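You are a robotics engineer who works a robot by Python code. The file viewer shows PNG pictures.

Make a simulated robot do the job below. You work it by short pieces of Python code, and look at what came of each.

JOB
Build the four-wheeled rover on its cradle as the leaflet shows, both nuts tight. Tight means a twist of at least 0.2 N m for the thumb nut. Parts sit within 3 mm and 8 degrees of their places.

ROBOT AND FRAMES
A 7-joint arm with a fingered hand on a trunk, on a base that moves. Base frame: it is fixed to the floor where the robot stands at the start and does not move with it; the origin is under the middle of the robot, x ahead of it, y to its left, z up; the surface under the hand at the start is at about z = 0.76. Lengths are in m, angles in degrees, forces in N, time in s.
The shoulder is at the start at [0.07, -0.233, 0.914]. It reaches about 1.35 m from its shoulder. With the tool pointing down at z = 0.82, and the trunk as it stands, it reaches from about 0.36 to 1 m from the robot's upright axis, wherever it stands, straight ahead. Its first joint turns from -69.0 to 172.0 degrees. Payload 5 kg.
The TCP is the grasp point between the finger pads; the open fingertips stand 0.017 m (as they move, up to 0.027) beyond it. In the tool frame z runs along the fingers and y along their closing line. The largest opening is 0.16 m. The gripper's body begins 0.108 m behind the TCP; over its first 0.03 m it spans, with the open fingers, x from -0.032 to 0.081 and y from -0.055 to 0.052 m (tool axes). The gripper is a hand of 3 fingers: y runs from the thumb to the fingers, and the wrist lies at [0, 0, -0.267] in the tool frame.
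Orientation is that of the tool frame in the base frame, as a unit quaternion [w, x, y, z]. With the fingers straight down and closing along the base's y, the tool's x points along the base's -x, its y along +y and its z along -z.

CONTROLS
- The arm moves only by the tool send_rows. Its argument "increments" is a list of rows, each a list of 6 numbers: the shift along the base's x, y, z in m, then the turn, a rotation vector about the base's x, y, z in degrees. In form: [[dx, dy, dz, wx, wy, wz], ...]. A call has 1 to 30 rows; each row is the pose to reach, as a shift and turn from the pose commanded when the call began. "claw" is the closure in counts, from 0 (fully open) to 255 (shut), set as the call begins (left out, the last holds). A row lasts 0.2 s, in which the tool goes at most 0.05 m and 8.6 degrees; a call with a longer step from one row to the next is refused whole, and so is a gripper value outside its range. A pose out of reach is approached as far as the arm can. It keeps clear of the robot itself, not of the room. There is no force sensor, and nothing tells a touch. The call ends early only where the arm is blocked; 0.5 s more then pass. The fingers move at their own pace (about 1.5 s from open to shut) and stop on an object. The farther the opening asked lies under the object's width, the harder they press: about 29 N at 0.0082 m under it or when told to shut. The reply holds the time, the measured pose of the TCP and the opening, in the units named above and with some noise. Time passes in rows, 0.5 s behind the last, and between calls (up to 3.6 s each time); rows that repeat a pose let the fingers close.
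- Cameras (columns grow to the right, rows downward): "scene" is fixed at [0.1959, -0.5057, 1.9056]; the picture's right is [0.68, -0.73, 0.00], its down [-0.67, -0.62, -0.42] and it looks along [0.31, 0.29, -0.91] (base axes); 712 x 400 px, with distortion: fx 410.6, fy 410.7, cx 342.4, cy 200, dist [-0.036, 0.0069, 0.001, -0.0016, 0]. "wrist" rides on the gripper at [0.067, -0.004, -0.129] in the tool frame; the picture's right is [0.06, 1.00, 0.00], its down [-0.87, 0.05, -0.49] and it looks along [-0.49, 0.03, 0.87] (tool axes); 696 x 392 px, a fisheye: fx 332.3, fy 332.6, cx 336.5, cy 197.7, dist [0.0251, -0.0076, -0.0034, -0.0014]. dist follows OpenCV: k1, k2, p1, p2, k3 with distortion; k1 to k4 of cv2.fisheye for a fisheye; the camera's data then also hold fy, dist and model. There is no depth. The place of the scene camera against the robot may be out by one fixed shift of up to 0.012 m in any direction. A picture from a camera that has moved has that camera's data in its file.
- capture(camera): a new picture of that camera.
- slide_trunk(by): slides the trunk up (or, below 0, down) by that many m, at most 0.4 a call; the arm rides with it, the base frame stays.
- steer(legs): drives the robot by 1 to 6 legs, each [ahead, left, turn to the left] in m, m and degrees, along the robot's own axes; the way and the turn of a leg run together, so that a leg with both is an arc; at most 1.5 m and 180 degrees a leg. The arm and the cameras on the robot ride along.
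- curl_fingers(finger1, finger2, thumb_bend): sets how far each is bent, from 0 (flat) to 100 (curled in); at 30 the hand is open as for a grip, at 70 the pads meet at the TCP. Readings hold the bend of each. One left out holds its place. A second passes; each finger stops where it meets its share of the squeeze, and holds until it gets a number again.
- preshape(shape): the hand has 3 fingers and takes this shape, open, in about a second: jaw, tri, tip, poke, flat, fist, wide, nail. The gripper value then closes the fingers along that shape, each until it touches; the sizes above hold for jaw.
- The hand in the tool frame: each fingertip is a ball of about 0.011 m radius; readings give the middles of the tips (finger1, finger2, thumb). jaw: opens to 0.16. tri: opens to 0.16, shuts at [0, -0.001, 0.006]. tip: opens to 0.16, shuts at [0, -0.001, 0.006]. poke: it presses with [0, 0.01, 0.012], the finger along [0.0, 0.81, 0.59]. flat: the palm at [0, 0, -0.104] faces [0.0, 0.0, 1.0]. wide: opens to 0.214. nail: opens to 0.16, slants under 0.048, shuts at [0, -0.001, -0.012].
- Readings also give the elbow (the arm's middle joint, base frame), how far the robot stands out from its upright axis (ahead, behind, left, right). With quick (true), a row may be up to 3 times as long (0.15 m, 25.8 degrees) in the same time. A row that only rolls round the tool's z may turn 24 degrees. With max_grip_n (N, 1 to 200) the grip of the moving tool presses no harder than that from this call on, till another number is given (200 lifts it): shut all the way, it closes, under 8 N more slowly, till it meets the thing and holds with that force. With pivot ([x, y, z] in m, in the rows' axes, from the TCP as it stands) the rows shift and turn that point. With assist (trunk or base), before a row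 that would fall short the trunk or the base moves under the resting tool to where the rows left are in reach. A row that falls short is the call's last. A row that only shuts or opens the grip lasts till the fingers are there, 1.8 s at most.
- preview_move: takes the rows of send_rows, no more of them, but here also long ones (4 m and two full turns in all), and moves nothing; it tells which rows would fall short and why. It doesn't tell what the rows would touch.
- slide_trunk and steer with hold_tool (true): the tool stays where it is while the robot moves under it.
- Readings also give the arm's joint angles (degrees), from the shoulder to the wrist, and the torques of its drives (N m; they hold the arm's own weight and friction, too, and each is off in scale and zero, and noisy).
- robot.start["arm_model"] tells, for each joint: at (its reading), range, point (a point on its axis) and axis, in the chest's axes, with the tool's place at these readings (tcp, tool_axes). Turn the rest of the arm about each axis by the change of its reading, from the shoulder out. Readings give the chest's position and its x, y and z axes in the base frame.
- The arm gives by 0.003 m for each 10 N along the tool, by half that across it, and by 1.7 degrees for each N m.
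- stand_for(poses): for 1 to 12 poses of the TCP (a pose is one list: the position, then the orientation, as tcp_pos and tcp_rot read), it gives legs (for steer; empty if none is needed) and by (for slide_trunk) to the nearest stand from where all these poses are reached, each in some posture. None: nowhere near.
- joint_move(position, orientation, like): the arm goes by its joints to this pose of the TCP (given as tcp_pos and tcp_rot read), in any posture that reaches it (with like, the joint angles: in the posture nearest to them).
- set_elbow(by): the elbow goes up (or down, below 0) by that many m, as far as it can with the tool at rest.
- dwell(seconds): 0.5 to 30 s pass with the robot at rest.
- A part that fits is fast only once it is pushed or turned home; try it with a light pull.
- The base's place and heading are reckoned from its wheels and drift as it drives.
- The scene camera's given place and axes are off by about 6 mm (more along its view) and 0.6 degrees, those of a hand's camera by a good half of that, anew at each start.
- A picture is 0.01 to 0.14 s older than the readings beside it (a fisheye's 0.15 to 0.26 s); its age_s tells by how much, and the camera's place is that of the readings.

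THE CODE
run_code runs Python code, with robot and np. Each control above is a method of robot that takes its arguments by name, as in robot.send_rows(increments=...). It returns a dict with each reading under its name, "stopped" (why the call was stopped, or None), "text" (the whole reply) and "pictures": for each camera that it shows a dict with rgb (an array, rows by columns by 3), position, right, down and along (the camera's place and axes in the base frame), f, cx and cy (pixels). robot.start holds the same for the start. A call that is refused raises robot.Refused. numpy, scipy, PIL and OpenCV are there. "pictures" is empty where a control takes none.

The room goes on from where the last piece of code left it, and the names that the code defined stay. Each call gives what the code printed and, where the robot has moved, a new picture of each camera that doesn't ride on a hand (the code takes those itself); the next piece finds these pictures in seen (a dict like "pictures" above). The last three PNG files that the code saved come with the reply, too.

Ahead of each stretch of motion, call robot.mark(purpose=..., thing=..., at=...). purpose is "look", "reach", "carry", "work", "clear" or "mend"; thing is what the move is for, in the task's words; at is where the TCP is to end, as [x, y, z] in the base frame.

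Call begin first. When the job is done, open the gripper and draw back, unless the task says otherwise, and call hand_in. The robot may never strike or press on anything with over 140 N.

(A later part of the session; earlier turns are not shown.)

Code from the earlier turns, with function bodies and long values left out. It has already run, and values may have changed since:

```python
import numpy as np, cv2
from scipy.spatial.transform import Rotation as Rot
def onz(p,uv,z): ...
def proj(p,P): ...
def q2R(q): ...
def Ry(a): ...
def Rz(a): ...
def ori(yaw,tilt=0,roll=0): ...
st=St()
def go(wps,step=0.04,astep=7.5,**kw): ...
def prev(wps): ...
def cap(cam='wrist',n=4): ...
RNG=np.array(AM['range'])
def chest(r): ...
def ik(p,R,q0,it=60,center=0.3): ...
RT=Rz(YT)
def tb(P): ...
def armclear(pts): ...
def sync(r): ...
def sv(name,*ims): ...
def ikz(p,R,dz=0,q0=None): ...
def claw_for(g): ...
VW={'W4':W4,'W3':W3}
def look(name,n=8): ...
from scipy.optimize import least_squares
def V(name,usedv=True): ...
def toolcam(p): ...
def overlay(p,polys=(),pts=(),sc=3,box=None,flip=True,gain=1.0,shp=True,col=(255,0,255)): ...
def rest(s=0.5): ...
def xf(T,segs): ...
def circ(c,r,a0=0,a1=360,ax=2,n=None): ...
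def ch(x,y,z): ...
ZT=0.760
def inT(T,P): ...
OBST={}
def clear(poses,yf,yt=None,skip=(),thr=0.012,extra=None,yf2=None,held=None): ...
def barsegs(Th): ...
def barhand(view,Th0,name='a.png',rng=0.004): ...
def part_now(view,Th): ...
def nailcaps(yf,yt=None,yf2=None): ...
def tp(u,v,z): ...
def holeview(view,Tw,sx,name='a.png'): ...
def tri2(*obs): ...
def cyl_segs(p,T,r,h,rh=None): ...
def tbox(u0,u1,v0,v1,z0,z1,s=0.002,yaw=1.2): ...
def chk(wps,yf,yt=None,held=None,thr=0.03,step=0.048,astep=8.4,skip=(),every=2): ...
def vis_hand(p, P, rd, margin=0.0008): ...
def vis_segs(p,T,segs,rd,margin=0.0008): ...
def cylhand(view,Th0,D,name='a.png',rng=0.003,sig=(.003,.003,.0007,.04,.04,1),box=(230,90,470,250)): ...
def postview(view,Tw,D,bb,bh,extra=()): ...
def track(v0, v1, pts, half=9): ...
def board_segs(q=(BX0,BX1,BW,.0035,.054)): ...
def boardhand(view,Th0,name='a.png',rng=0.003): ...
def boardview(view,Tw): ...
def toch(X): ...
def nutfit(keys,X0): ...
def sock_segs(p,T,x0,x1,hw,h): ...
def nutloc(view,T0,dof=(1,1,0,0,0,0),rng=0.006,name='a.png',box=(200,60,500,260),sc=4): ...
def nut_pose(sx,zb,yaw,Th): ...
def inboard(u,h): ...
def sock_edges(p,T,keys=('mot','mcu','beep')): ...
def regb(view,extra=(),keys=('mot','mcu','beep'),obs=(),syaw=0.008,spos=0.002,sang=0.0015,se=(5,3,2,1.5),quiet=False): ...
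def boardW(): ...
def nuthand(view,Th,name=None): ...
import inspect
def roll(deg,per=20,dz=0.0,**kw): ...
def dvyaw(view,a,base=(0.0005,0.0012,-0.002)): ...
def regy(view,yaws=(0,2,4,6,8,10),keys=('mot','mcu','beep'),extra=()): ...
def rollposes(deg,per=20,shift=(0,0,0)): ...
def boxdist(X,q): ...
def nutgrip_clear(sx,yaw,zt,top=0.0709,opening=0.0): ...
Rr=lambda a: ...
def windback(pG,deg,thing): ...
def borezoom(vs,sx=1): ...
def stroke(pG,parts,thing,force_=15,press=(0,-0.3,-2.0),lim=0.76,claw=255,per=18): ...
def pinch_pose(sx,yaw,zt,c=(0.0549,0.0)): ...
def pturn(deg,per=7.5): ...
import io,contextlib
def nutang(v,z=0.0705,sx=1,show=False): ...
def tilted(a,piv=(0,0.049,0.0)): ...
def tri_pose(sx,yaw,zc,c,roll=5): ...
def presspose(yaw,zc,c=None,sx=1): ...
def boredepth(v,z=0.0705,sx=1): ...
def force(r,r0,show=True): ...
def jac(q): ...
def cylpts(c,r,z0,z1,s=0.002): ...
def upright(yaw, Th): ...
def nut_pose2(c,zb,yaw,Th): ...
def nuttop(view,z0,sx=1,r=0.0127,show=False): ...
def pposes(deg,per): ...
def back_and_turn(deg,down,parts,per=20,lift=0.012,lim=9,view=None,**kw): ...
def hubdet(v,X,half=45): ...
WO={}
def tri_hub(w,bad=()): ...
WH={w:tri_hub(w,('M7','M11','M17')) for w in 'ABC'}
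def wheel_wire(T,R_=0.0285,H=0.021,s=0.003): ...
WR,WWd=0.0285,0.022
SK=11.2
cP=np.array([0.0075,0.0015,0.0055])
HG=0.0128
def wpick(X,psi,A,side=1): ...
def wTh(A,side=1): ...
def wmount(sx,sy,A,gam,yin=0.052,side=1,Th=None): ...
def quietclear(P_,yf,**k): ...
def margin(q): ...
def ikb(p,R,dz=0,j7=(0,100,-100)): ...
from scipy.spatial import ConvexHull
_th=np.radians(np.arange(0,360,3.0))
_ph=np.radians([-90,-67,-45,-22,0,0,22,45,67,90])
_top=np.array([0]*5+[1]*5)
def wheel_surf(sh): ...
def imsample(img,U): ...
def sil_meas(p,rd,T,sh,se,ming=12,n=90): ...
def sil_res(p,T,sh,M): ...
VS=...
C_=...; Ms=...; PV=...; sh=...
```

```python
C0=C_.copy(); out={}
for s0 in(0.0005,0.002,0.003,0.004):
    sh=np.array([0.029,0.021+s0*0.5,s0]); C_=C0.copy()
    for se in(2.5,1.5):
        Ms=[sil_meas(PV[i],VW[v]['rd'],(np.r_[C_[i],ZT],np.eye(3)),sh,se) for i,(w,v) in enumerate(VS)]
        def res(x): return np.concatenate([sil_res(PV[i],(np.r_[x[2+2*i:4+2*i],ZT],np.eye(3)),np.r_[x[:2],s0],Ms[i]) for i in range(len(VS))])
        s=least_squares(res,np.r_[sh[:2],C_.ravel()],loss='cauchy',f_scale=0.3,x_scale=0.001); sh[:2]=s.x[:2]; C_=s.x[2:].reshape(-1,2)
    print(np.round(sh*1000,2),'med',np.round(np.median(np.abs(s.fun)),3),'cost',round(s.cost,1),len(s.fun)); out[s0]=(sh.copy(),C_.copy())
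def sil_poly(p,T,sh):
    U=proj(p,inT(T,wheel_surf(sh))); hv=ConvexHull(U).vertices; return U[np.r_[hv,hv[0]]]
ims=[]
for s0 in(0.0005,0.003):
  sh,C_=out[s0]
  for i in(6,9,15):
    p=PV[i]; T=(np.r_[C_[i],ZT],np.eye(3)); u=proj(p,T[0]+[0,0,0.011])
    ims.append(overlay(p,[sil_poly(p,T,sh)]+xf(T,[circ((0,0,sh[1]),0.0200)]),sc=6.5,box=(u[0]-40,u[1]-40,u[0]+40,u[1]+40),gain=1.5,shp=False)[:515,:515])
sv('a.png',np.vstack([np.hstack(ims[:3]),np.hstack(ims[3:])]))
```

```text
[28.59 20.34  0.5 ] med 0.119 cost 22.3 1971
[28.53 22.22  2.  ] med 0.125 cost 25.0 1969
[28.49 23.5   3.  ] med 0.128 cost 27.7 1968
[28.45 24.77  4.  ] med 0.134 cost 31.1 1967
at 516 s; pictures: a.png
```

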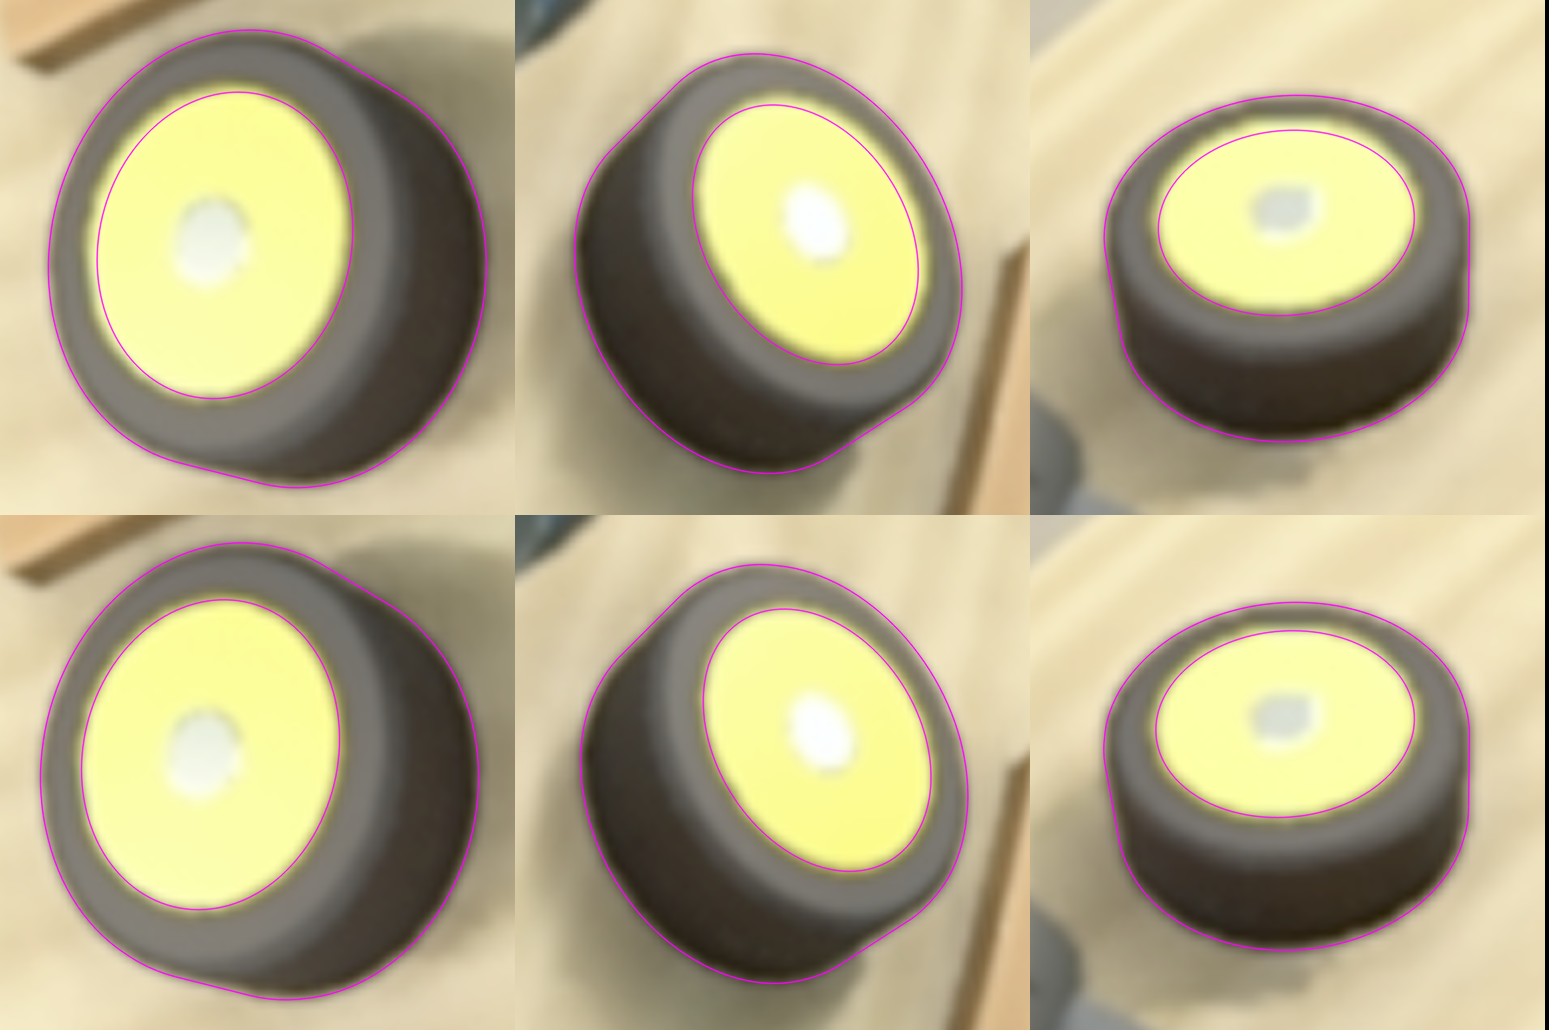

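```python
WSH=np.array([0.0285,0.0235,0.003])
WH['A']=tp(0.4332,0.0440,0.7835); WH['B']=tp(0.3226,0.1197,0.7835); WH['C']=tp(0.2806,0.0180,0.7835)
for w in 'ABC': OBST['wh'+w]=cylpts(WH[w],WR,0.76,0.784)
for A in(64,68):
  for psi in(0,6,12,18):
    P_=wpick(WH['C'],psi,A); c=quietclear([P_],0.05,skip=['whC','table'])
    print(A,psi,c,[(dz,)+tuple(ikb(*P_,dz,(100,))) for dz in(0,-0.15,-0.3)])
for A,gam in((64,35),(68,25),(68,35)):
    P_=[wmount(1,-1,A,gam,yin=y) for y in(0.052,0.066,0.075)]
    print(A,gam,[quietclear([p_],0.038,skip=[k for k in OBST if k!='card']+['table']) for p_ in P_],quietclear(P_[:1],0.038,skip=['card']),quietclear(P_[:1],0.046,skip=['card']),[ikb(*P_[1],dz,(100,)) for dz in(0,-0.15)])
```

```text
64 0 ('walls', np.float64(14.8), 'thmid') [(0, [47, 13, -124, 103, -34, -115, 87], False, 0.149), (-0.15, [77, -23, -147, 122, -84, -44, 172], False, 0.31), (-0.3, [97, -23, -147, 142, -84, -34, 172], False, 0.271)]
64 6 ('walls', np.float64(10.0), 'thmid') [(0, [49, 13, -127, 104, -42, -114, 94], True, 0.145), (-0.15, [77, -23, -147, 124, -84, -50, 172], False, 0.308), (-0.3, [96, -23, -147, 144, -84, -42, 172], False, 0.279)]
64 12 ('walls', np.float64(4.7), 'thmid') [(0, [51, 12, -130, 105, -49, -112, 101], True, 0.142), (-0.15, [76, -23, -147, 125, -84, -55, 172], False, 0.305), (-0.3, [96, -23, -147, 144, -84, -50, 172], False, 0.284)]
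64 18 ('walls', np.float64(-0.5), 'thmid') [(0, [54, 10, -135, 105, -55, -111, 108], True, 0.141), (-0.15, [57, 20, -124, 125, -48, -115, 86], False, 0.07), (-0.3, [97, -23, -147, 144, -84, -58, 172], False, 0.287)]
68 0 ('walls', np.float64(16.0), 'thmid') [(0, [48, 11, -129, 101, -30, -115, 87], False, 0.144), (-0.15, [75, -23, -147, 122, -84, -45, 172], False, 0.302), (-0.3, [94, -23, -147, 144, -84, -35, 172], False, 0.278)]
68 6 ('walls', np.float64(11.6), 'thmid') [(0, [49, 11, -131, 102, -38, -115, 93], False, 0.141), (-0.15, [75, -23, -147, 123, -84, -50, 172], False, 0.3), (-0.3, [93, -23, -147, 144, -84, -44, 172], False, 0.285)]
68 12 ('walls', np.float64(6.8), 'thmid') [(0, [51, 10, -134, 103, -46, -115, 101], False, 0.14), (-0.15, [58, 16, -129, 122, -34, -115, 81], False, 0.061), (-0.3, [94, -23, -147, 144, -84, -52, 172], False, 0.289)]
68 18 ('walls', np.float64(2.1), 'thmid') [(0, [53, 9, -137, 104, -53, -115, 108], True, 0.14), (-0.15, [59, 16, -130, 123, -43, -115, 87], False, 0.061), (-0.3, [97, -23, -147, 144, -84, -60, 172], False, 0.289)]
64 35 [('card', np.float64(19.0), 'palm'), ('card', np.float64(8.7), 'palm'), ('card', np.float64(3.2), 'f2prox')] ('cradle', np.float64(2.2), 'thmid') ('cradle', np.float64(0.1), 'thtip') [([31, 61, -82, 113, -5, -26, 101], True, 0.058), ([42, 68, -82, 127, -17, -32, 114], True, 0.058)]
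68 25 [('card', np.float64(21.3), 'palm'), ('card', np.float64(9.0), 'palm'), ('card', np.float64(1.6), 'palm')] ('cradle', np.float64(2.6), 'thtip') ('cradle', np.float64(-1.9), 'thtip') [([35, 59, -79, 113, -23, -30, 116], True, 0.049), ([47, 64, -78, 126, -39, -32, 132], True, 0.049)]
68 35 [('card', np.float64(28.4), 'palm'), ('card', np.float64(17.8), 'palm'), ('card', np.float64(9.5), 'f2prox')] ('cradle', np.float64(0.6), 'thmid') ('cradle', np.float64(-0.8), 'thmid') [([31, 60, -82, 114, -5, -32, 102], True, 0.065), ([42, 67, -81, 128, -20, -38, 116], True, 0.065)]
at 516 s; pictures: none, as the robot has not moved
```

```python
for A,psi in((56,5),(56,8),(54,5)):
    P_=wpick(WH['C'],psi,A); print(A,psi,quietclear([P_],0.047,skip=['whC','table']),ikb(*P_,0,(100,)))
for gam in(-10,-5,0,5):
    P_=wmount(-1,1,56,gam); print('FL',gam,quietclear([P_],0.038,skip=['whC']),quietclear([P_],0.043,skip=['whC']),ikb(*P_,0,(30,)),ikb(*wmount(-1,1,56,gam,yin=0.07),0,(30,)))
AW=56; pk,Rk=wpick(WH['C'],5,AW); back=-Rk[:,2]*[1,1,0]; back/=np.linalg.norm(back)
hov=pk+back*0.022+[0,0,0.028]
p_un=st.p+[0,0,0.011]
save=(st.p.copy(),st.R.copy())
wps=[(p_un+[0,0,0.03],ori(108)),(tp(0.27,-0.04,0.925),ori(75,15)),(tp(0.26,0.01,0.875),ori(30,42)@Rz(8)),(hov,Rk,0.025)]
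P_=chk(wps,0.047,skip=('nutN',)); print(len(P_))
m=wmount(-1,1,AW,-5); prev(wps+[(pk,Rk),(pk+[0,0,0.08],Rk),(wmount(-1,1,AW,-5,yin=0.08)[0]+[0,0,0.02],m[1]),m])
```

```text
56 5 ('walls', np.float64(9.2), 'thmid') ([47, 17, -120, 107, -44, -107, 90], True, 0.154)
56 8 ('walls', np.float64(6.3), 'thmid') ([49, 16, -122, 108, -48, -106, 93], True, 0.15)
54 5 ('walls', np.float64(8.5), 'thmid') ([47, 18, -118, 108, -45, -106, 89], True, 0.156)
FL -10 ('walls', np.float64(3.2), 'thtip') ('cradle', np.float64(-0.0), 'thtip') ([80, -9, -138, 94, -75, 4, 23], True, 0.338) ([80, -10, -138, 93, -76, 5, 23], True, 0.352)
FL -5 ('walls', np.float64(3.4), 'thtip') ('cradle', np.float64(1.4), 'thtip') ([80, -9, -139, 96, -76, 0, 28], True, 0.343) ([80, -11, -138, 95, -76, 1, 28], True, 0.353)
FL 0 ('walls', np.float64(4.4), 'thtip') ('walls', np.float64(3.9), 'thtip') ([80, -10, -139, 98, -76, -4, 33], True, 0.347) ([80, -12, -139, 97, -77, -3, 33], True, 0.356)
FL 5 ('walls', np.float64(6.1), 'thtip') ('walls', np.float64(6.0), 'thtip') ([80, -12, -140, 100, -77, -7, 39], True, 0.352) ([80, -13, -140, 98, -78, -6, 39], True, 0.36)
  clear: {'walls': (14.3, 'thtip', 15), 'motNL': (7.0, 'thtip', 15), 'barN': (17.0, 'thtip', 14), 'pcb': (15.3, 'thprox', 14), 'sock': (26.9, 'thprox', 13), 'whC': (17.8, 'f1tip', 16), 'table': (27.7, 'thtip', 16)} of 17
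  arm (0.149, True, -94, -39) ok True J7 [-7, 3, 13, 21, 19, -15, -83, -94, -88, -88]
would fall short: row 3 (row 3: joint 3, 5 at its end (1 is at the shoulder); short by 0.003 m and 3.0 degrees; another posture of the arm reaches the last pose; with assist the robot looks for a place from which the rows are in reach)
fingertips at the last pose, as now bent (base frame): [[0.245, 0.081, 0.797], [0.262, 0.082, 0.822], [0.248, 0.058, 0.808]]
17
would fall short: row 3, 7, 8 (row 3: joint 3, 5 at its end (1 is at the shoulder); short by 0.003 m and 3.0 degrees; another posture of the arm reaches the last pose; with assist the robot looks for a place from which the rows are in reach)
fingertips at the last pose, as now bent (base frame): [[0.263, 0.005, 0.82], [0.257, 0.029, 0.802], [0.283, 0.022, 0.816]]
at 516 s; pictures: scene
```

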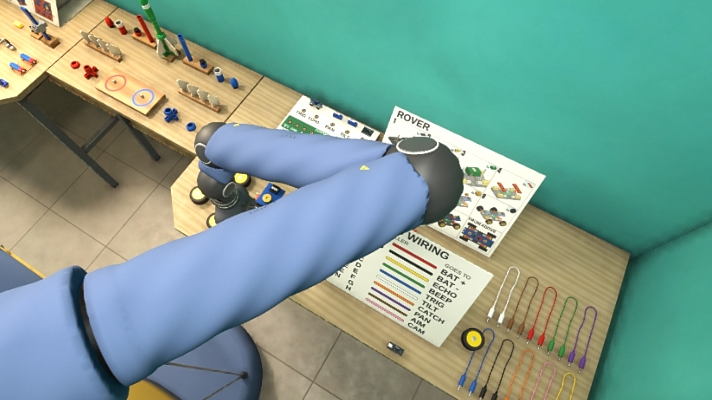

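```python
c0,C0_=chest(st.last); bx,by,bh=st.last['robot x, y, heading']; print(tb(np.array([bx,by,0])),c0)
RNG0=RNG.copy()
def chest_at(du,dv,dh,dz):
    b=np.array([bx,by,0]); nb=b+tp(du,dv,0); return nb+Rz(dh)@(c0-b)+[0,0,dz],Rz(dh)@C0_
def ikat(P_,S_,seed):
    c,C=chest_at(*S_); best=None
    for q0 in seed:
        q,ok,pts=ik(C.T@(P_[0]-c),C.T@P_[1],q0,it=50); q=np.array(q)
        m=min((q-RNG[:,0]).min(),(RNG[:,1]-q).min(),85-abs(q[5])) if ok else -1
        if best is None or m>best[0]: best=(m,q,float(armclear(c+pts@C.T)))
        if m>20: break
    return best
sd=lambda j:[np.array([70,30,-100,90,-30,-30,j],float),np.array([60,10,-130,80,-60,0,j],float)]
PS={'pC':(wpick(WH['C'],5,56),0),'pB':(wpick(WH['B'],25,65),0),'pA':(wpick(WH['A'],5,55),0),'FL':(wmount(-1,1,56,-3),20),'RL':(wmount(1,1,55,3),20),'RR':(wmount(1,-1,65,35),100),'FR':(wmount(-1,-1,55,0),130)}
import time; t0=time.time(); out=[]
for du in(0,-0.15,-0.3):
  for dv in(0,0.15,0.3):
    for dz in(0,-0.2,-0.4):
        S_=(du,dv,0,dz); R_={k:ikat(P_,S_,sd(j)) for k,(P_,j) in PS.items()}
        out.append((S_,{k:int(v[0]) for k,v in R_.items()},round(min(v[2] for v in R_.values()),3))); print(out[-1])
print(time.time()-t0)
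```

```text
[-0.20368583 -0.00223181  0.        ] [-0.1933 -0.0457  1.5371]
((0, 0, 0, 0), {'pC': -20, 'pB': 23, 'pA': -5, 'FL': 8, 'RL': 6, 'RR': 30, 'FR': 30}, 0.061)
((0, 0, 0, -0.2), {'pC': -1, 'pB': -22, 'pA': -16, 'FL': 11, 'RL': 9, 'RR': 12, 'FR': 12}, 0.039)
((0, 0, 0, -0.4), {'pC': -1, 'pB': -26, 'pA': -1, 'FL': 15, 'RL': 12, 'RR': 1, 'FR': 1}, -0.25)
((0, 0.15, 0, 0), {'pC': -19, 'pB': 24, 'pA': -1, 'FL': 5, 'RL': 6, 'RR': 34, 'FR': 35}, 0.061)
((0, 0.15, 0, -0.2), {'pC': -26, 'pB': 13, 'pA': -8, 'FL': 7, 'RL': 5, 'RR': 17, 'FR': 18}, -0.013)
((0, 0.15, 0, -0.4), {'pC': -1, 'pB': -1, 'pA': -1, 'FL': 7, 'RL': 8, 'RR': 6, 'FR': 9}, -0.05)
((0, 0.3, 0, 0), {'pC': 19, 'pB': 25, 'pA': 25, 'FL': 4, 'RL': 8, 'RR': 43, 'FR': 45}, 0.061)
((0, 0.3, 0, -0.2), {'pC': 4, 'pB': 10, 'pA': 15, 'FL': 1, 'RL': 2, 'RR': 26, 'FR': 29}, 0.061)
((0, 0.3, 0, -0.4), {'pC': -1, 'pB': -1, 'pA': -1, 'FL': 1, 'RL': 2, 'RR': 17, 'FR': 15}, -0.07)
((-0.15, 0, 0, 0), {'pC': -5, 'pB': 23, 'pA': 11, 'FL': 7, 'RL': 4, 'RR': 45, 'FR': 37}, 0.061)
((-0.15, 0, 0, -0.2), {'pC': -15, 'pB': -3, 'pA': -2, 'FL': 9, 'RL': 7, 'RR': 28, 'FR': 23}, 0.061)
((-0.15, 0, 0, -0.4), {'pC': -1, 'pB': -7, 'pA': 10, 'FL': 12, 'RL': 7, 'RR': 19, 'FR': 8}, 0.061)
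((-0.15, 0.15, 0, 0), {'pC': 16, 'pB': 29, 'pA': 20, 'FL': 8, 'RL': 7, 'RR': 48, 'FR': 42}, 0.061)
((-0.15, 0.15, 0, -0.2), {'pC': -8, 'pB': 23, 'pA': 6, 'FL': 6, 'RL': 6, 'RR': 32, 'FR': 31}, 0.061)
((-0.15, 0.15, 0, -0.4), {'pC': -1, 'pB': 0, 'pA': 11, 'FL': 7, 'RL': 4, 'RR': 23, 'FR': 20}, 0.061)
((-0.15, 0.3, 0, 0), {'pC': 26, 'pB': 34, 'pA': 31, 'FL': 8, 'RL': 9, 'RR': 56, 'FR': 40}, 0.061)
((-0.15, 0.3, 0, -0.2), {'pC': 15, 'pB': 20, 'pA': 18, 'FL': 3, 'RL': 6, 'RR': 40, 'FR': 27}, 0.061)
((-0.15, 0.3, 0, -0.4), {'pC': -1, 'pB': 3, 'pA': 15, 'FL': 2, 'RL': 2, 'RR': 32, 'FR': 13}, 0.061)
((-0.3, 0, 0, 0), {'pC': 12, 'pB': 39, 'pA': 24, 'FL': 4, 'RL': -1, 'RR': 61, 'FR': 35}, 0.061)
((-0.3, 0, 0, -0.2), {'pC': -1, 'pB': 21, 'pA': 15, 'FL': 6, 'RL': 2, 'RR': 47, 'FR': 27}, 0.061)
((-0.3, 0, 0, -0.4), {'pC': 9, 'pB': 10, 'pA': 14, 'FL': 5, 'RL': 1, 'RR': 32, 'FR': 18}, 0.061)
((-0.3, 0.15, 0, 0), {'pC': 23, 'pB': 45, 'pA': 30, 'FL': 7, 'RL': 5, 'RR': 60, 'FR': 35}, 0.061)
((-0.3, 0.15, 0, -0.2), {'pC': 7, 'pB': 31, 'pA': 19, 'FL': 6, 'RL': 6, 'RR': 51, 'FR': 27}, 0.061)
((-0.3, 0.15, 0, -0.4), {'pC': 11, 'pB': 17, 'pA': 21, 'FL': 3, 'RL': 2, 'RR': 35, 'FR': 20}, 0.061)
((-0.3, 0.3, 0, 0), {'pC': 33, 'pB': 48, 'pA': 38, 'FL': 8, 'RL': 9, 'RR': 58, 'FR': 33}, 0.061)
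((-0.3, 0.3, 0, -0.2), {'pC': 20, 'pB': 33, 'pA': 27, 'FL': 6, 'RL': 7, 'RR': 52, 'FR': 24}, 0.061)
((-0.3, 0.3, 0, -0.4), {'pC': 15, 'pB': 18, 'pA': 26, 'FL': 1, 'RL': 3, 'RR': 36, 'FR': 16}, 0.061)
23.4183349609375
at 516 s; pictures: none, as the robot has not moved
```

```python
WH['D']=tp(0.377,-0.769,0.7835)
PS2=dict(PS); PS2['pD']=(wpick(WH['D'],20,52),30); PS2['red']=((tp(0.546,-0.496,0.785),ori(26)),60); PS2['nano']=((tp(0.245,-0.607,0.785),ori(102)),0); PS2['sens']=((tp(0.556,-0.362,0.80),ori(12)),60)
for du,dv in((-0.12,0.15),(-0.08,0.22),(-0.1,0.3),(-0.15,0.4)):
    for dh in(0,-20,-40):
        for dz in(0,-0.12):
            S_=(du,dv,dh,dz); R_={k:ikat(P_,S_,sd(j)) for k,(P_,j) in PS2.items()}
            print(S_,{k:int(v[0]) for k,v in R_.items()},{k:round(v[2],3) for k,v in R_.items() if v[2]<0.06})
```

```text
(-0.12, 0.15, 0, 0) {'pC': 17, 'pB': 27, 'pA': 19, 'FL': 7, 'RL': 8, 'RR': 45, 'FR': 44, 'pD': 42, 'red': 26, 'nano': 36, 'sens': 25} {'red': 0.031, 'sens': 0.045}
(-0.12, 0.15, 0, -0.12) {'pC': -10, 'pB': 25, 'pA': 7, 'FL': 6, 'RL': 7, 'RR': 34, 'FR': 36, 'pD': 48, 'red': 21, 'nano': 25, 'sens': 20} {'red': 0.031, 'sens': 0.045}
(-0.12, 0.15, -20, 0) {'pC': 23, 'pB': 40, 'pA': 25, 'FL': 5, 'RL': 3, 'RR': 55, 'FR': 32, 'pD': 35, 'red': -1, 'nano': 28, 'sens': 18} {'red': 0.045, 'sens': 0.045}
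(-0.12, 0.15, -20, -0.12) {'pC': 0, 'pB': 36, 'pA': 14, 'FL': 7, 'RL': 5, 'RR': 44, 'FR': 28, 'pD': 51, 'red': 19, 'nano': 21, 'sens': 18} {'red': 0.031, 'sens': 0.045}
(-0.12, 0.15, -40, 0) {'pC': 34, 'pB': 33, 'pA': 24, 'FL': -1, 'RL': -1, 'RR': 41, 'FR': 27, 'pD': -1, 'red': -1, 'nano': 25, 'sens': -1} {}
(-0.12, 0.15, -40, -0.12) {'pC': 20, 'pB': 35, 'pA': 22, 'FL': -1, 'RL': -1, 'RR': 45, 'FR': 25, 'pD': 36, 'red': -1, 'nano': 21, 'sens': -1} {}
(-0.08, 0.22, 0, 0) {'pC': 19, 'pB': 26, 'pA': 24, 'FL': 6, 'RL': 8, 'RR': 45, 'FR': 46, 'pD': 24, 'red': 27, 'nano': 38, 'sens': 26} {'red': 0.031, 'sens': 0.045}
(-0.08, 0.22, 0, -0.12) {'pC': 19, 'pB': 25, 'pA': 15, 'FL': 4, 'RL': 6, 'RR': 34, 'FR': 36, 'pD': 47, 'red': 21, 'nano': 27, 'sens': 20} {'red': 0.031, 'sens': 0.045}
(-0.08, 0.22, -20, 0) {'pC': 26, 'pB': 40, 'pA': 29, 'FL': 7, 'RL': 6, 'RR': 53, 'FR': 32, 'pD': 16, 'red': -1, 'nano': 29, 'sens': 23} {'red': 0.041, 'sens': 0.045}
(-0.08, 0.22, -20, -0.12) {'pC': 22, 'pB': 31, 'pA': 18, 'FL': 8, 'RL': 7, 'RR': 42, 'FR': 28, 'pD': 46, 'red': 20, 'nano': 22, 'sens': 19} {'red': 0.031, 'sens': 0.045}
(-0.08, 0.22, -40, 0) {'pC': 38, 'pB': 40, 'pA': 32, 'FL': 0, 'RL': -1, 'RR': 47, 'FR': 27, 'pD': -1, 'red': -1, 'nano': 25, 'sens': -1} {}
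(-0.08, 0.22, -40, -0.12) {'pC': 26, 'pB': 37, 'pA': 24, 'FL': -1, 'RL': -1, 'RR': 45, 'FR': 25, 'pD': 21, 'red': -1, 'nano': 21, 'sens': -1} {'sens': 0.059}
(-0.1, 0.3, 0, 0) {'pC': 21, 'pB': 30, 'pA': 30, 'FL': 8, 'RL': 8, 'RR': 51, 'FR': 43, 'pD': -1, 'red': 0, 'nano': 37, 'sens': 25} {'red': 0.03, 'sens': 0.045}
(-0.1, 0.3, 0, -0.12) {'pC': 18, 'pB': 25, 'pA': 22, 'FL': 4, 'RL': 7, 'RR': 41, 'FR': 35, 'pD': 22, 'red': 21, 'nano': 26, 'sens': 20} {'red': 0.031, 'sens': 0.045}
(-0.1, 0.3, -20, 0) {'pC': 36, 'pB': 45, 'pA': 34, 'FL': 8, 'RL': 7, 'RR': 56, 'FR': 31, 'pD': -1, 'red': -1, 'nano': 29, 'sens': -1} {'red': 0.051, 'sens': 0.058}
(-0.1, 0.3, -20, -0.12) {'pC': 26, 'pB': 31, 'pA': 25, 'FL': 7, 'RL': 8, 'RR': 50, 'FR': 27, 'pD': -1, 'red': -1, 'nano': 22, 'sens': 19} {'red': 0.044, 'sens': 0.045}
(-0.1, 0.3, -40, 0) {'pC': 41, 'pB': 44, 'pA': 36, 'FL': 4, 'RL': 2, 'RR': 47, 'FR': 25, 'pD': -1, 'red': -1, 'nano': 10, 'sens': -1} {}
(-0.1, 0.3, -40, -0.12) {'pC': 30, 'pB': 38, 'pA': 31, 'FL': 4, 'RL': 2, 'RR': 44, 'FR': 24, 'pD': -1, 'red': -1, 'nano': 20, 'sens': -1} {}
(-0.15, 0.4, 0, 0) {'pC': 34, 'pB': 37, 'pA': 38, 'FL': 9, 'RL': 10, 'RR': 55, 'FR': 37, 'pD': -1, 'red': -1, 'nano': 20, 'sens': -1} {'red': 0.015, 'sens': 0.04}
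(-0.15, 0.4, 0, -0.12) {'pC': 24, 'pB': 30, 'pA': 31, 'FL': 6, 'RL': 8, 'RR': 54, 'FR': 29, 'pD': -1, 'red': -1, 'nano': 24, 'sens': 8} {'red': 0.042, 'sens': 0.045}
(-0.15, 0.4, -20, 0) {'pC': 43, 'pB': 49, 'pA': 43, 'FL': 9, 'RL': 9, 'RR': 56, 'FR': 27, 'pD': -1, 'red': -1, 'nano': -1, 'sens': -1} {'red': 0.032}
(-0.15, 0.4, -20, -0.12) {'pC': 30, 'pB': 36, 'pA': 35, 'FL': 8, 'RL': 9, 'RR': 50, 'FR': 24, 'pD': -1, 'red': -1, 'nano': 17, 'sens': -1} {'red': 0.039}
(-0.15, 0.4, -40, 0) {'pC': 47, 'pB': 46, 'pA': 37, 'FL': 6, 'RL': 8, 'RR': 41, 'FR': 24, 'pD': -1, 'red': -1, 'nano': -1, 'sens': -1} {}
(-0.15, 0.4, -40, -0.12) {'pC': 38, 'pB': 44, 'pA': 40, 'FL': 7, 'RL': 5, 'RR': 42, 'FR': 22, 'pD': -1, 'red': -1, 'nano': -1, 'sens': -1} {'red': 0.056}
at 516 s; pictures: none, as the robot has not moved
```

```python
s=cap('scene',6)
for nm,u in(('leg1',(113,186)),('leg2',(158,160)),('base edge',(262,370)),('floor left',(5,200))): print(nm,np.round(tb(onz(s,np.array(u,float),0.0)),2))
nb=np.array([bx,by,0])+tp(-0.08,0.22,0)
sv('a.png',overlay(s,[circ(nb,0.30)],sc=2,flip=False))
robot0=robot
class Proxy:
    # keeps my world frame fixed when the reckoned base frame drifts: W = Q @ odo + t
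    def __init__(s,r): s._r=r; s.Q=np.eye(3); s.t=np.zeros(3); s.Refused=r.Refused; s.start=r.start
    def _out(s,r):
        if not isinstance(r,dict): return r
        r=dict(r)
        for k in('tcp_pos','elbow','chest position'):
            if k in r: r[k]=np.round(s.Q@np.array(r[k])+s.t,4).tolist()
        if 'tcp_rot' in r: r['tcp_rot']=np.roll(Rot.from_matrix(s.Q@q2R(r['tcp_rot'])).as_quat(),1).tolist()
        if 'chest axes' in r: r['chest axes']=(np.array(r['chest axes'])@s.Q.T).tolist()
        if r.get('pictures') and 'wrist' in r['pictures']:
            P=dict(r['pictures']); p=dict(P['wrist']); p['position']=s.Q@np.array(p['position'])+s.t
            for k in('right','down','along'): p[k]=s.Q@np.array(p[k])
            P['wrist']=p; r['pictures']=P
        return r
    def __getattr__(s,n):
        f=getattr(s._r,n)
        def g(**kw):
            if 'increments' in kw: kw['increments']=[list(map(float,np.r_[s.Q.T@np.array(w[:3]),s.Q.T@np.array(w[3:])])) for w in kw['increments']]
            if n=='mark' and 'at' in kw: kw['at']=list(map(float,s.Q.T@(np.array(kw['at'])-s.t)))
            return s._out(f(**kw))
        return g
PX=Proxy(robot0); robot=PX
p=cap('wrist',1); print(p['position'],VW['N22_raw']['position'])
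```

```text
leg1 [ 0.29  1.   -0.  ]
leg2 [ 0.53  0.9  -0.  ]
base edge [-0.02 -0.2   0.  ]
floor left [-0.07  1.43 -0.  ]
[ 0.334  -0.1071  1.0117] [ 0.334  -0.1071  1.0117]
at 516 s; pictures: a.png
```

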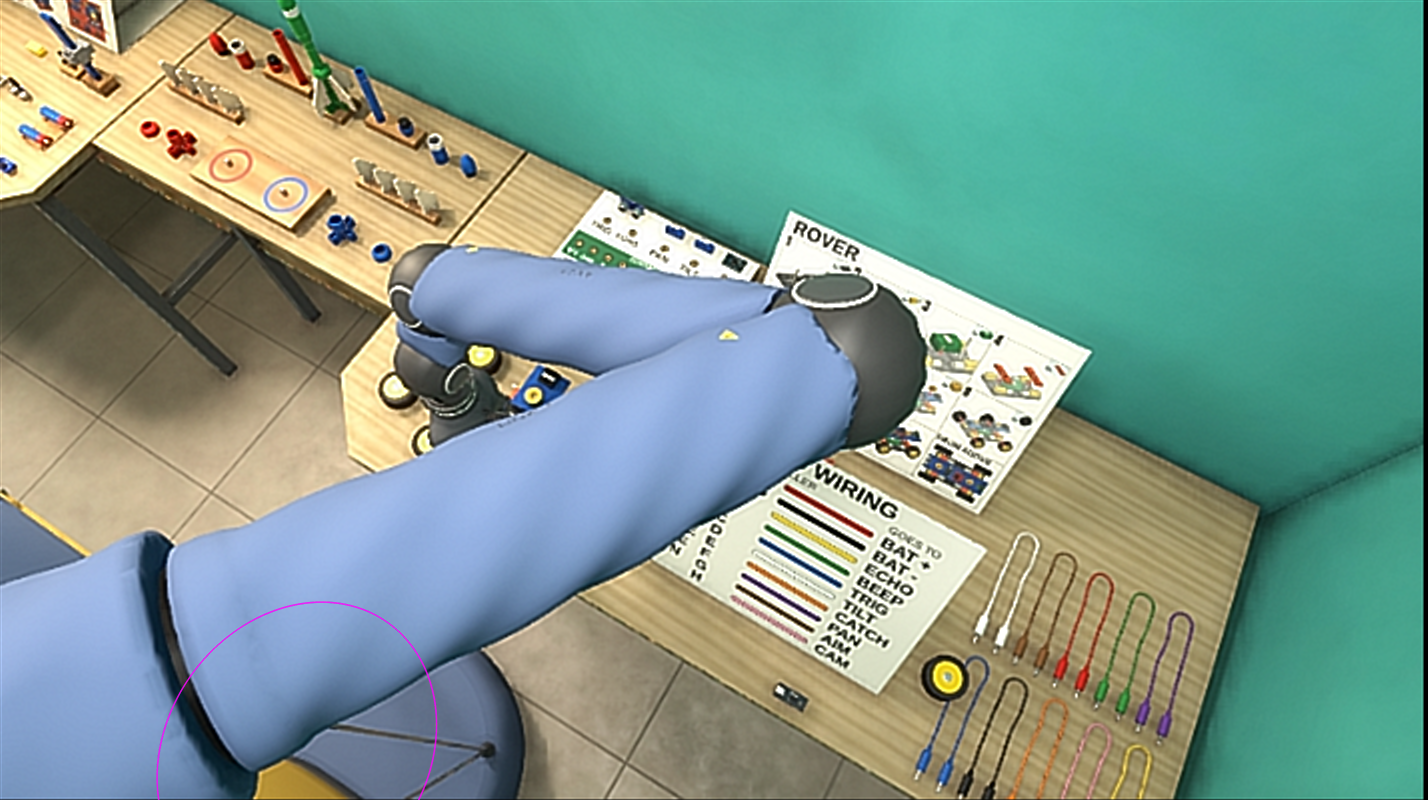

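```python
print(type(robot))
```

```text
<class '__main__.Robot'>
at 516 s; pictures: none, as the robot has not moved
```

```python
Proxy._r=property(lambda s:globals()['robot'],lambda s,v:None)
for n in('send','rest','cap','prev'):
    exec(inspect.getsource(globals()[n]).replace('robot.','PX.'))
PX.mark(purpose='clear',thing='second thumb nut',at=list(map(float,st.p+[0,0,0.06])))
go([(st.p+[0.003,0,0.0125],None,0.007)])
r=go([(st.p+[0,0,0.010],None,0.01),(st.p+[0,0,0.055],None,0.025)],claw=claw_for(0.030))
r=rest(); look('P0'); regb('P0')
PX.mark(purpose='reach',thing='first wheel',at=list(map(float,pk)))
r=PX.steer(legs=[[-0.08,0.22,0]]); sync(r); print(r['text'])
look('P1'); sv('a.png',overlay(V('P0'),list(boardW()),sc=2.3)); sv('b.png',overlay(V('P1'),list(boardW())+[w for k in 'ABC' for w in xf((WH[k],np.eye(3)),[circ((0,0,0),0.02)])],sc=2.3))
```

```text
t 516.5 tcp [0.3055, -0.0497, 0.8836] err mm [ 0.1 -2.4  0.8] deg [-0.3  0.   0.3] gap 0.0153 stopped None
t 517.7 tcp [0.3061, -0.0503, 0.9371] err mm [ 0.7 -3.  -0.7] deg [-0.   0.2 -0.2] gap 0.0297 stopped None
 regb P0 n 473 / 510 med 0.2 dv [ 0.2  0.2 -2.3] [ 0.   -0.08  0.03  0.76]
clock: 520.5
tcp_pos: [0.1796, 0.1464, 0.9373]
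tcp_rot: [0.002, 0.826, -0.563, 0.0]
finger_gap: 0.0297
shape: jaw
bend: [63.0, 62.0, 62.0]
fingertips: [[0.0144, 0.0247, 0.0054], [-0.0154, 0.0262, 0.0069], [-0.0004, -0.027, 0.0059]]
joint angles: [81.8, 32.8, -116.5, 126.0, -68.4, -23.4, -8.4]
joint torques: [38.92, -1.23, 16.11, 8.27, -0.26, -0.4, 0.59]
elbow: [0.3274, -0.2173, 1.4552]
trunk travel left (down, up): [-0.93, 0.01]
robot x, y, heading: [-0.3214, 0.1548, 12.5]
stands out: [0.648, 0.28, 0.28, 0.606]
chest position: [-0.316, 0.1532, 1.5399]
chest axes: [[0.9754, 0.2203, -0.004], [-0.2203, 0.9754, 0.0028], [0.0046, -0.0019, 1.0]]
at 521 s; pictures: scene, a.png, b.png
```

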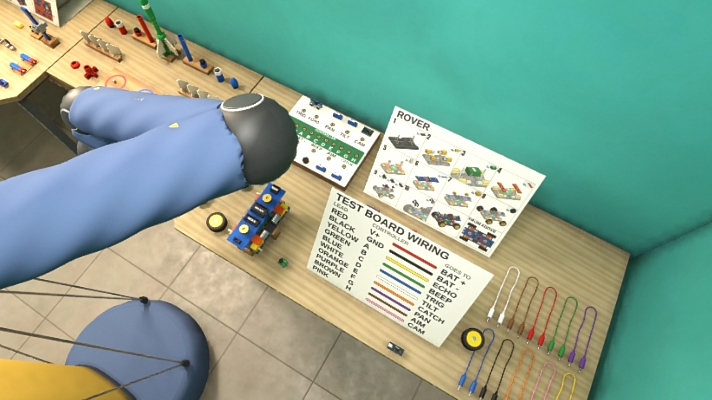

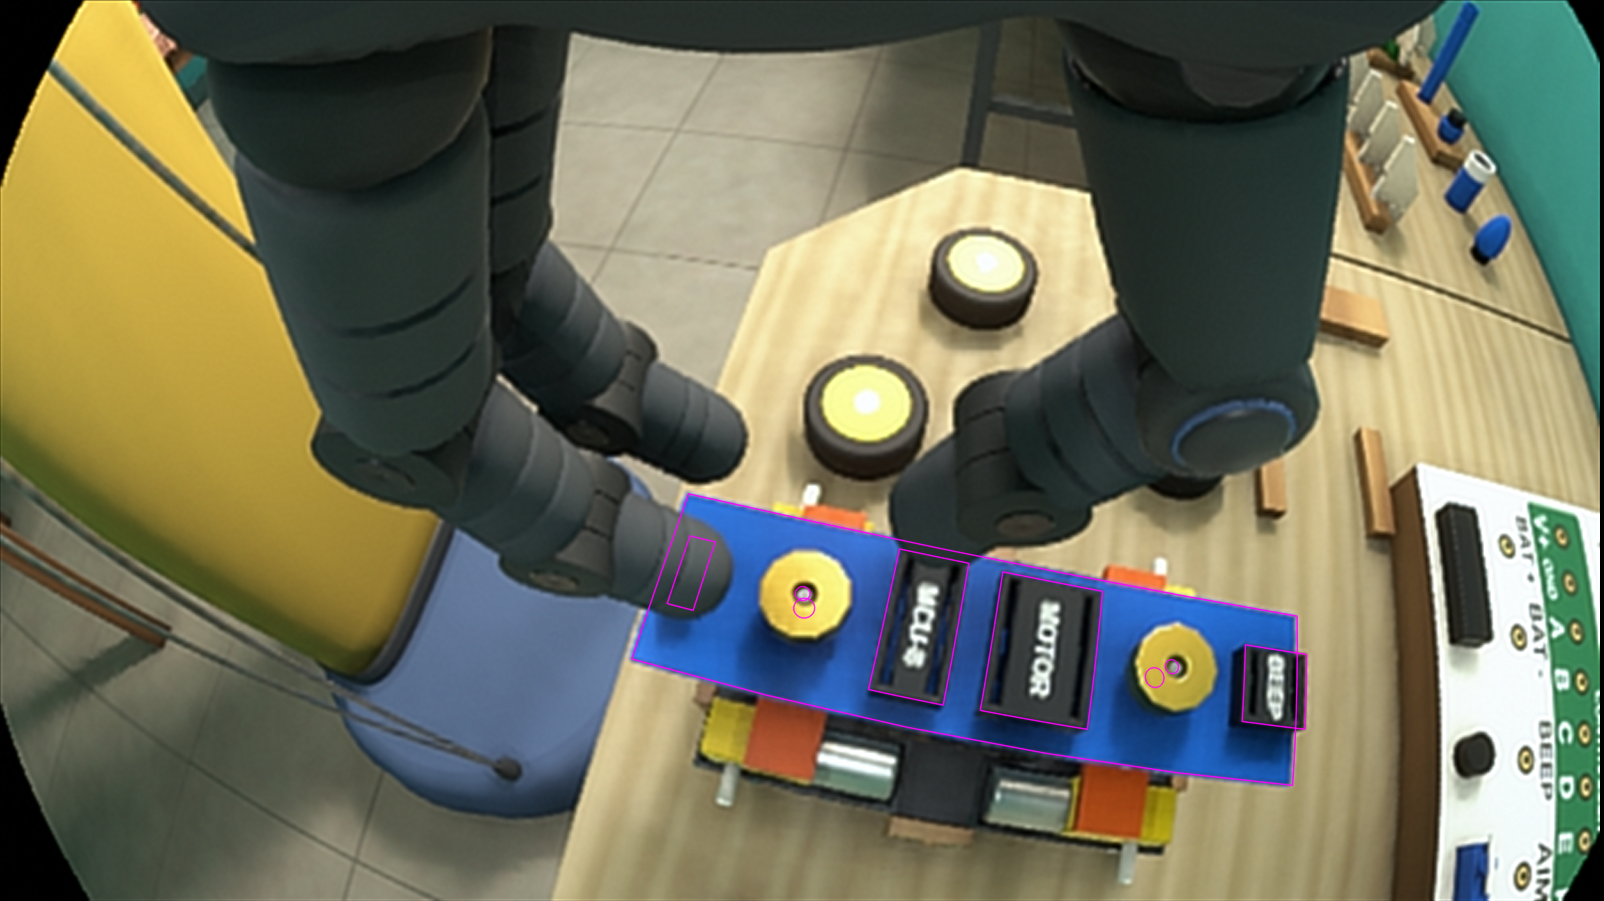

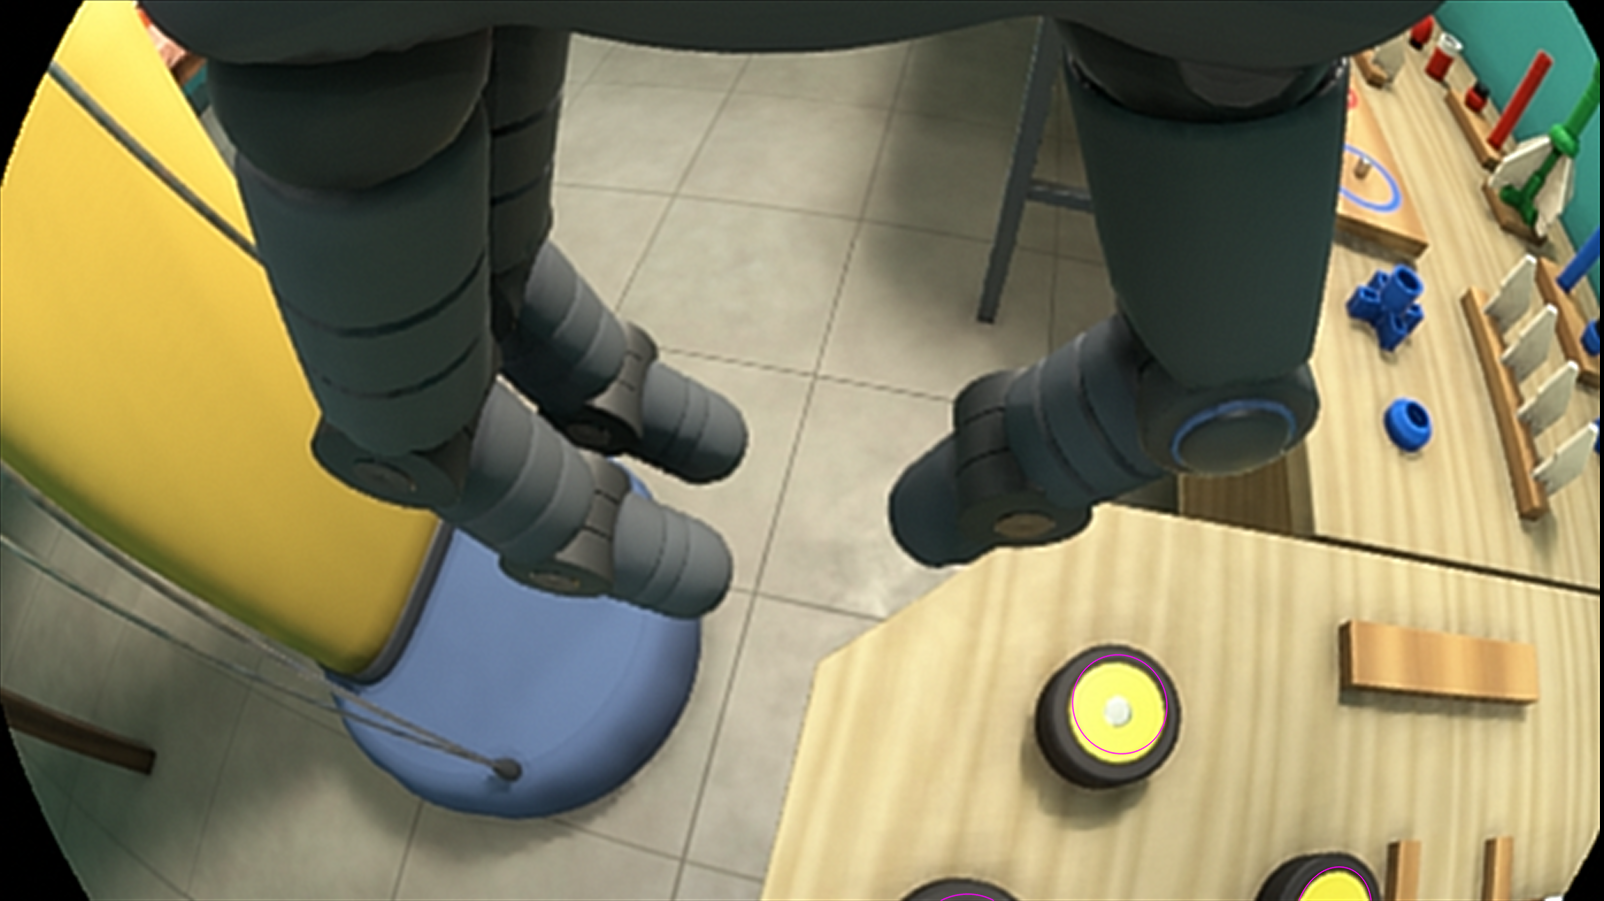

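```python
def regplane(va,vb,box,z=ZT,res=0.001,excl=(),usedv=False):
    pa,pb=V(va,usedv),V(vb,False); u0,u1,v0,v1=box
    us,vs=np.meshgrid(np.arange(u0,u1,res),np.arange(v0,v1,res),indexing='ij'); G=np.c_[us.ravel(),vs.ravel(),np.full(us.size,z)]@RT.T
    ga=cv2.GaussianBlur(pa['rgb'].astype(np.float32).mean(2),(0,0),0.6); gb=cv2.GaussianBlur(pb['rgb'].astype(np.float32).mean(2),(0,0),0.9)
    ua=proj(pa,G); ok=vis_hand(pa,G,VW[va]['rd'],0.006)&vis_hand(pb,G,VW[vb]['rd'],0.008); ub=proj(pb,G)
    ok&=(ua[:,0]>10)&(ua[:,0]<686)&(ua[:,1]>10)&(ua[:,1]<355)&(ub[:,0]>10)&(ub[:,0]<686)&(ub[:,1]>10)&(ub[:,1]<355)
    A=imsample(ga,ua.reshape(us.shape+(2,))); hp=lambda I:I-cv2.GaussianBlur(I,(0,0),8); A=hp(A); ok=ok.reshape(us.shape)
    for f in excl: ok&=~f(us,vs)
    c=G.mean(0)
    def B(x): return hp(imsample(gb,proj(pb,(G-c)@Rz(x[2]).T+c+[x[0],x[1],0]).reshape(us.shape+(2,))))
    s=least_squares(lambda x:(B(x)-A)[ok],[0,0,0],x_scale=[.001,.001,.3],diff_step=None,loss='soft_l1',f_scale=4,jac=lambda x:np.stack([((B(x+d)-B(x-d))[ok])/(2*d.sum()) for d in np.diag([3e-4,3e-4,0.1])],1))
    vis=np.clip(np.hstack([A*ok,B(s.x)*ok,(B(s.x)-A)*ok])*3+128,0,255).astype(np.uint8)
    return s.x,c,np.dstack([vis]*3)
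ex=[lambda u,v:np.hypot(u-0.33,v-0.125)<0.058, lambda u,v:np.hypot(u-0.29,v-0.02)<0.055, lambda u,v:(u<0.208)|(v>0.236)|((v-0.13)>(u-0.205)*1.12)]
x,c,vis=regplane('P0','P1',(0.20,0.42,0.02,0.24),excl=ex); print(np.round(tb(np.r_[x[:2],0])*1000,1),x[2])
sv('a.png',cv2.resize(vis,None,fx=2.3,fy=2.3))
def wheelfit(v,T0,dof=(1,1,0,0,0),sig=(.005,.005,.005,.1,.1),tool=False,sh=None,ses=(5,2.5,1.5),usedv=True,quiet=False):
    sh=WSH if sh is None else sh; p=toolcam(VW[v]) if tool else V(v,usedv); idx=np.where(dof)[0]; sig=np.array(sig)[idx]; x=np.zeros(len(idx))
    def TT(x):
        d=np.zeros(5); d[idx]=x; Q=T0[1]@Rot.from_rotvec([d[3],d[4],0]).as_matrix(); m=np.array([0,0,sh[1]/2])
        return (T0[0]+T0[1]@(m+d[:3])-Q@m,Q)
    for se in ses:
        M=sil_meas(p,VW[v]['rd'],TT(x),sh,se)
        s=least_squares(lambda x:np.r_[(lambda e:np.sign(e)*np.sqrt(np.log1p(e*e)))(sil_res(p,TT(x),sh,M)/0.3)*0.6,x/sig],x,x_scale=sig); x=s.x
    if not quiet: print(' wheel',v,'n',len(M['f']),'med',np.round(np.median(np.abs(sil_res(p,TT(x),sh,M))),2),'d',np.round(x*1000,1),'sd',np.round(np.sqrt(np.diag(np.linalg.inv(s.jac.T@s.jac)))*1000,2))
    st.silM=M; return TT(x)
for v in('P0','P1'):
    T=wheelfit(v,(np.r_[WH['B'][:2],ZT],np.eye(3)),usedv=False); print(v,np.round(tb(T[0])*1000,1))
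```

```text
[ 2.1 -7.4  0. ] 0.1621678841252649
 wheel P0 n 90 med 0.23 d [-0.7  0.9] sd [0.14 0.17]
P0 [322.1 120.7 760. ]
 wheel P1 n 90 med 0.22 d [ 1.3 -3.9] sd [0.1 0.1]
P1 [323.1 115.7 760. ]
at 521 s; pictures: a.png
```

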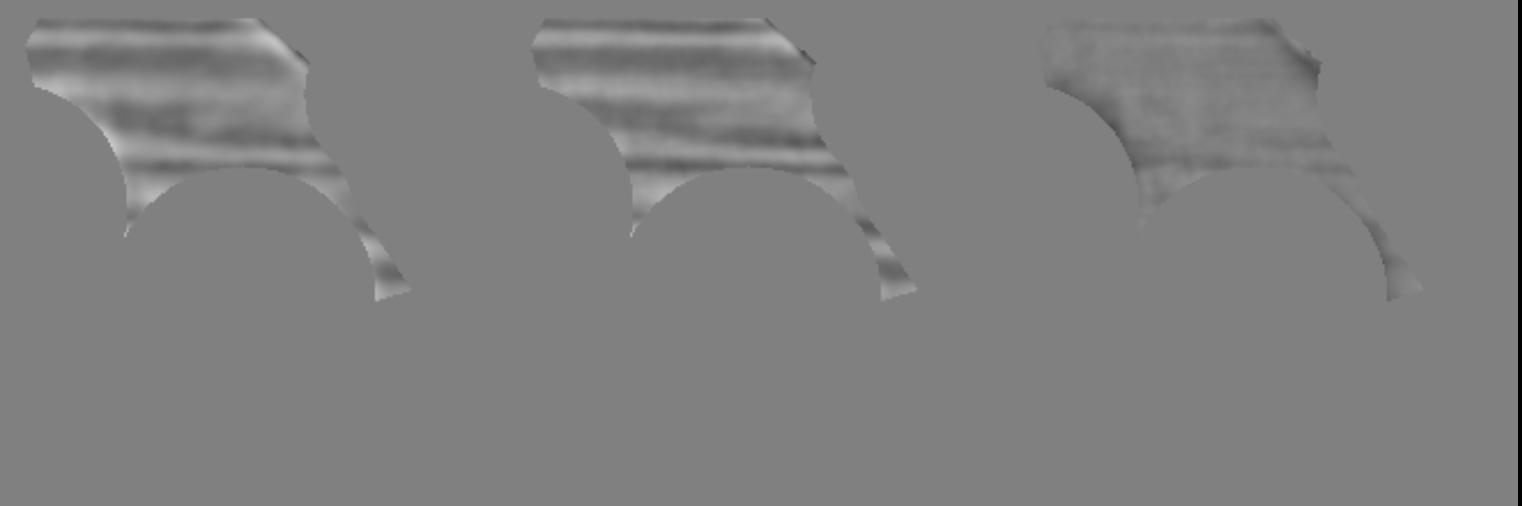

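```python
def add_drift(t,yaw=0.0,c=None):
    # world = Rz(yaw)@(old-c)+c+t
    c=np.zeros(3) if c is None else np.array(c); Q=Rz(yaw); tt=c+np.array(t)-Q@c
    tmp=Proxy(None); tmp.Q,tmp.t=Q,tt; st.last=tmp._out(st.last)
    PX.Q,PX.t=Q@PX.Q,Q@PX.t+tt; st.p=Q@st.p+tt; st.R=Q@st.R
add_drift(tp(-0.001,0.004,0))
AW=56; pk,Rk=wpick(WH['C'],5,AW); back=-Rk[:,2]*[1,1,0]; back/=np.linalg.norm(back)
hov=pk+back*0.022+[0,0,0.028]
wps=[(tp(0.225,0.07,0.895),ori(55,22)),(tp(0.245,0.035,0.85),ori(20,46)@Rz(9)),(hov,Rk,0.02)]
P_=chk(wps,0.047); print(len(P_))
m=wmount(-1,1,AW,-3)
prev(wps+[(pk,Rk),(pk+[0,0,0.07],Rk),(tp(0.27,0.03,0.87),ori(50,15)@Rz(SK)),(wmount(-1,1,AW,-3,yin=0.08)[0]+[0,0,0.02],m[1]),m])
```

```text
Traceback (most recent call last):
  File "code270", line 6, in <module>
    add_drift(tp(-0.001,0.004,0))
    ~~~~~~~~~^^^^^^^^^^^^^^^^^^^^
  File "code270", line 4, in add_drift
    tmp=Proxy(None); tmp.Q,tmp.t=Q,tt; st.last=tmp._out(st.last)
  File "code266", line 8, in __init__
    def __init__(s,r): s._r=r; s.Q=np.eye(3); s.t=np.zeros(3); s.Refused=r.Refused; s.start=r.start
                                                                         ^^^^^^^^^
AttributeError: 'NoneType' object has no attribute 'Refused'
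at 521 s; pictures: none, as the robot has not moved
```

```python
def add_drift(t,yaw=0.0,c=None):
    c=np.zeros(3) if c is None else np.array(c); Q=Rz(yaw); tt=c+np.array(t)-Q@c
    tmp=Proxy(robot); tmp.Q,tmp.t=Q,tt; st.last=tmp._out(st.last)
    PX.Q,PX.t=Q@PX.Q,Q@PX.t+tt; st.p=Q@st.p+tt; st.R=Q@st.R
add_drift(tp(-0.001,0.004,0)); print(PX.t)
AW=56; pk,Rk=wpick(WH['C'],5,AW); back=-Rk[:,2]*[1,1,0]; back/=np.linalg.norm(back)
hov=pk+back*0.022+[0,0,0.028]
wps=[(tp(0.225,0.07,0.895),ori(55,22)),(tp(0.245,0.035,0.85),ori(20,46)@Rz(9)),(hov,Rk,0.02)]
P_=chk(wps,0.047); print(len(P_))
m=wmount(-1,1,AW,-3)
prev(wps+[(pk,Rk),(pk+[0,0,0.07],Rk),(tp(0.27,0.03,0.87),ori(50,15)@Rz(SK)),(wmount(-1,1,AW,-3,yin=0.08)[0]+[0,0,0.02],m[1]),m])
```

```text
[-0.0017644   0.00372651  0.        ]
  clear: {'walls': (16.2, 'thtip', 16), 'motNL': (16.4, 'thtip', 16), 'whC': (17.8, 'f1tip', 16), 'table': (27.7, 'thtip', 16)} of 17
  arm (0.203, True, -62, -37) ok True J7 [-6, -1, 2, 5, 1, -14, -34, -49, -60, -62]
every row is in reach
fingertips at the last pose, as now bent (base frame): [[0.25, 0.091, 0.798], [0.268, 0.088, 0.822], [0.257, 0.038, 0.802]]
17
every row is in reach
fingertips at the last pose, as now bent (base frame): [[0.253, 0.001, 0.817], [0.252, 0.025, 0.799], [0.305, 0.017, 0.812]]
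at 521 s; pictures: scene
```

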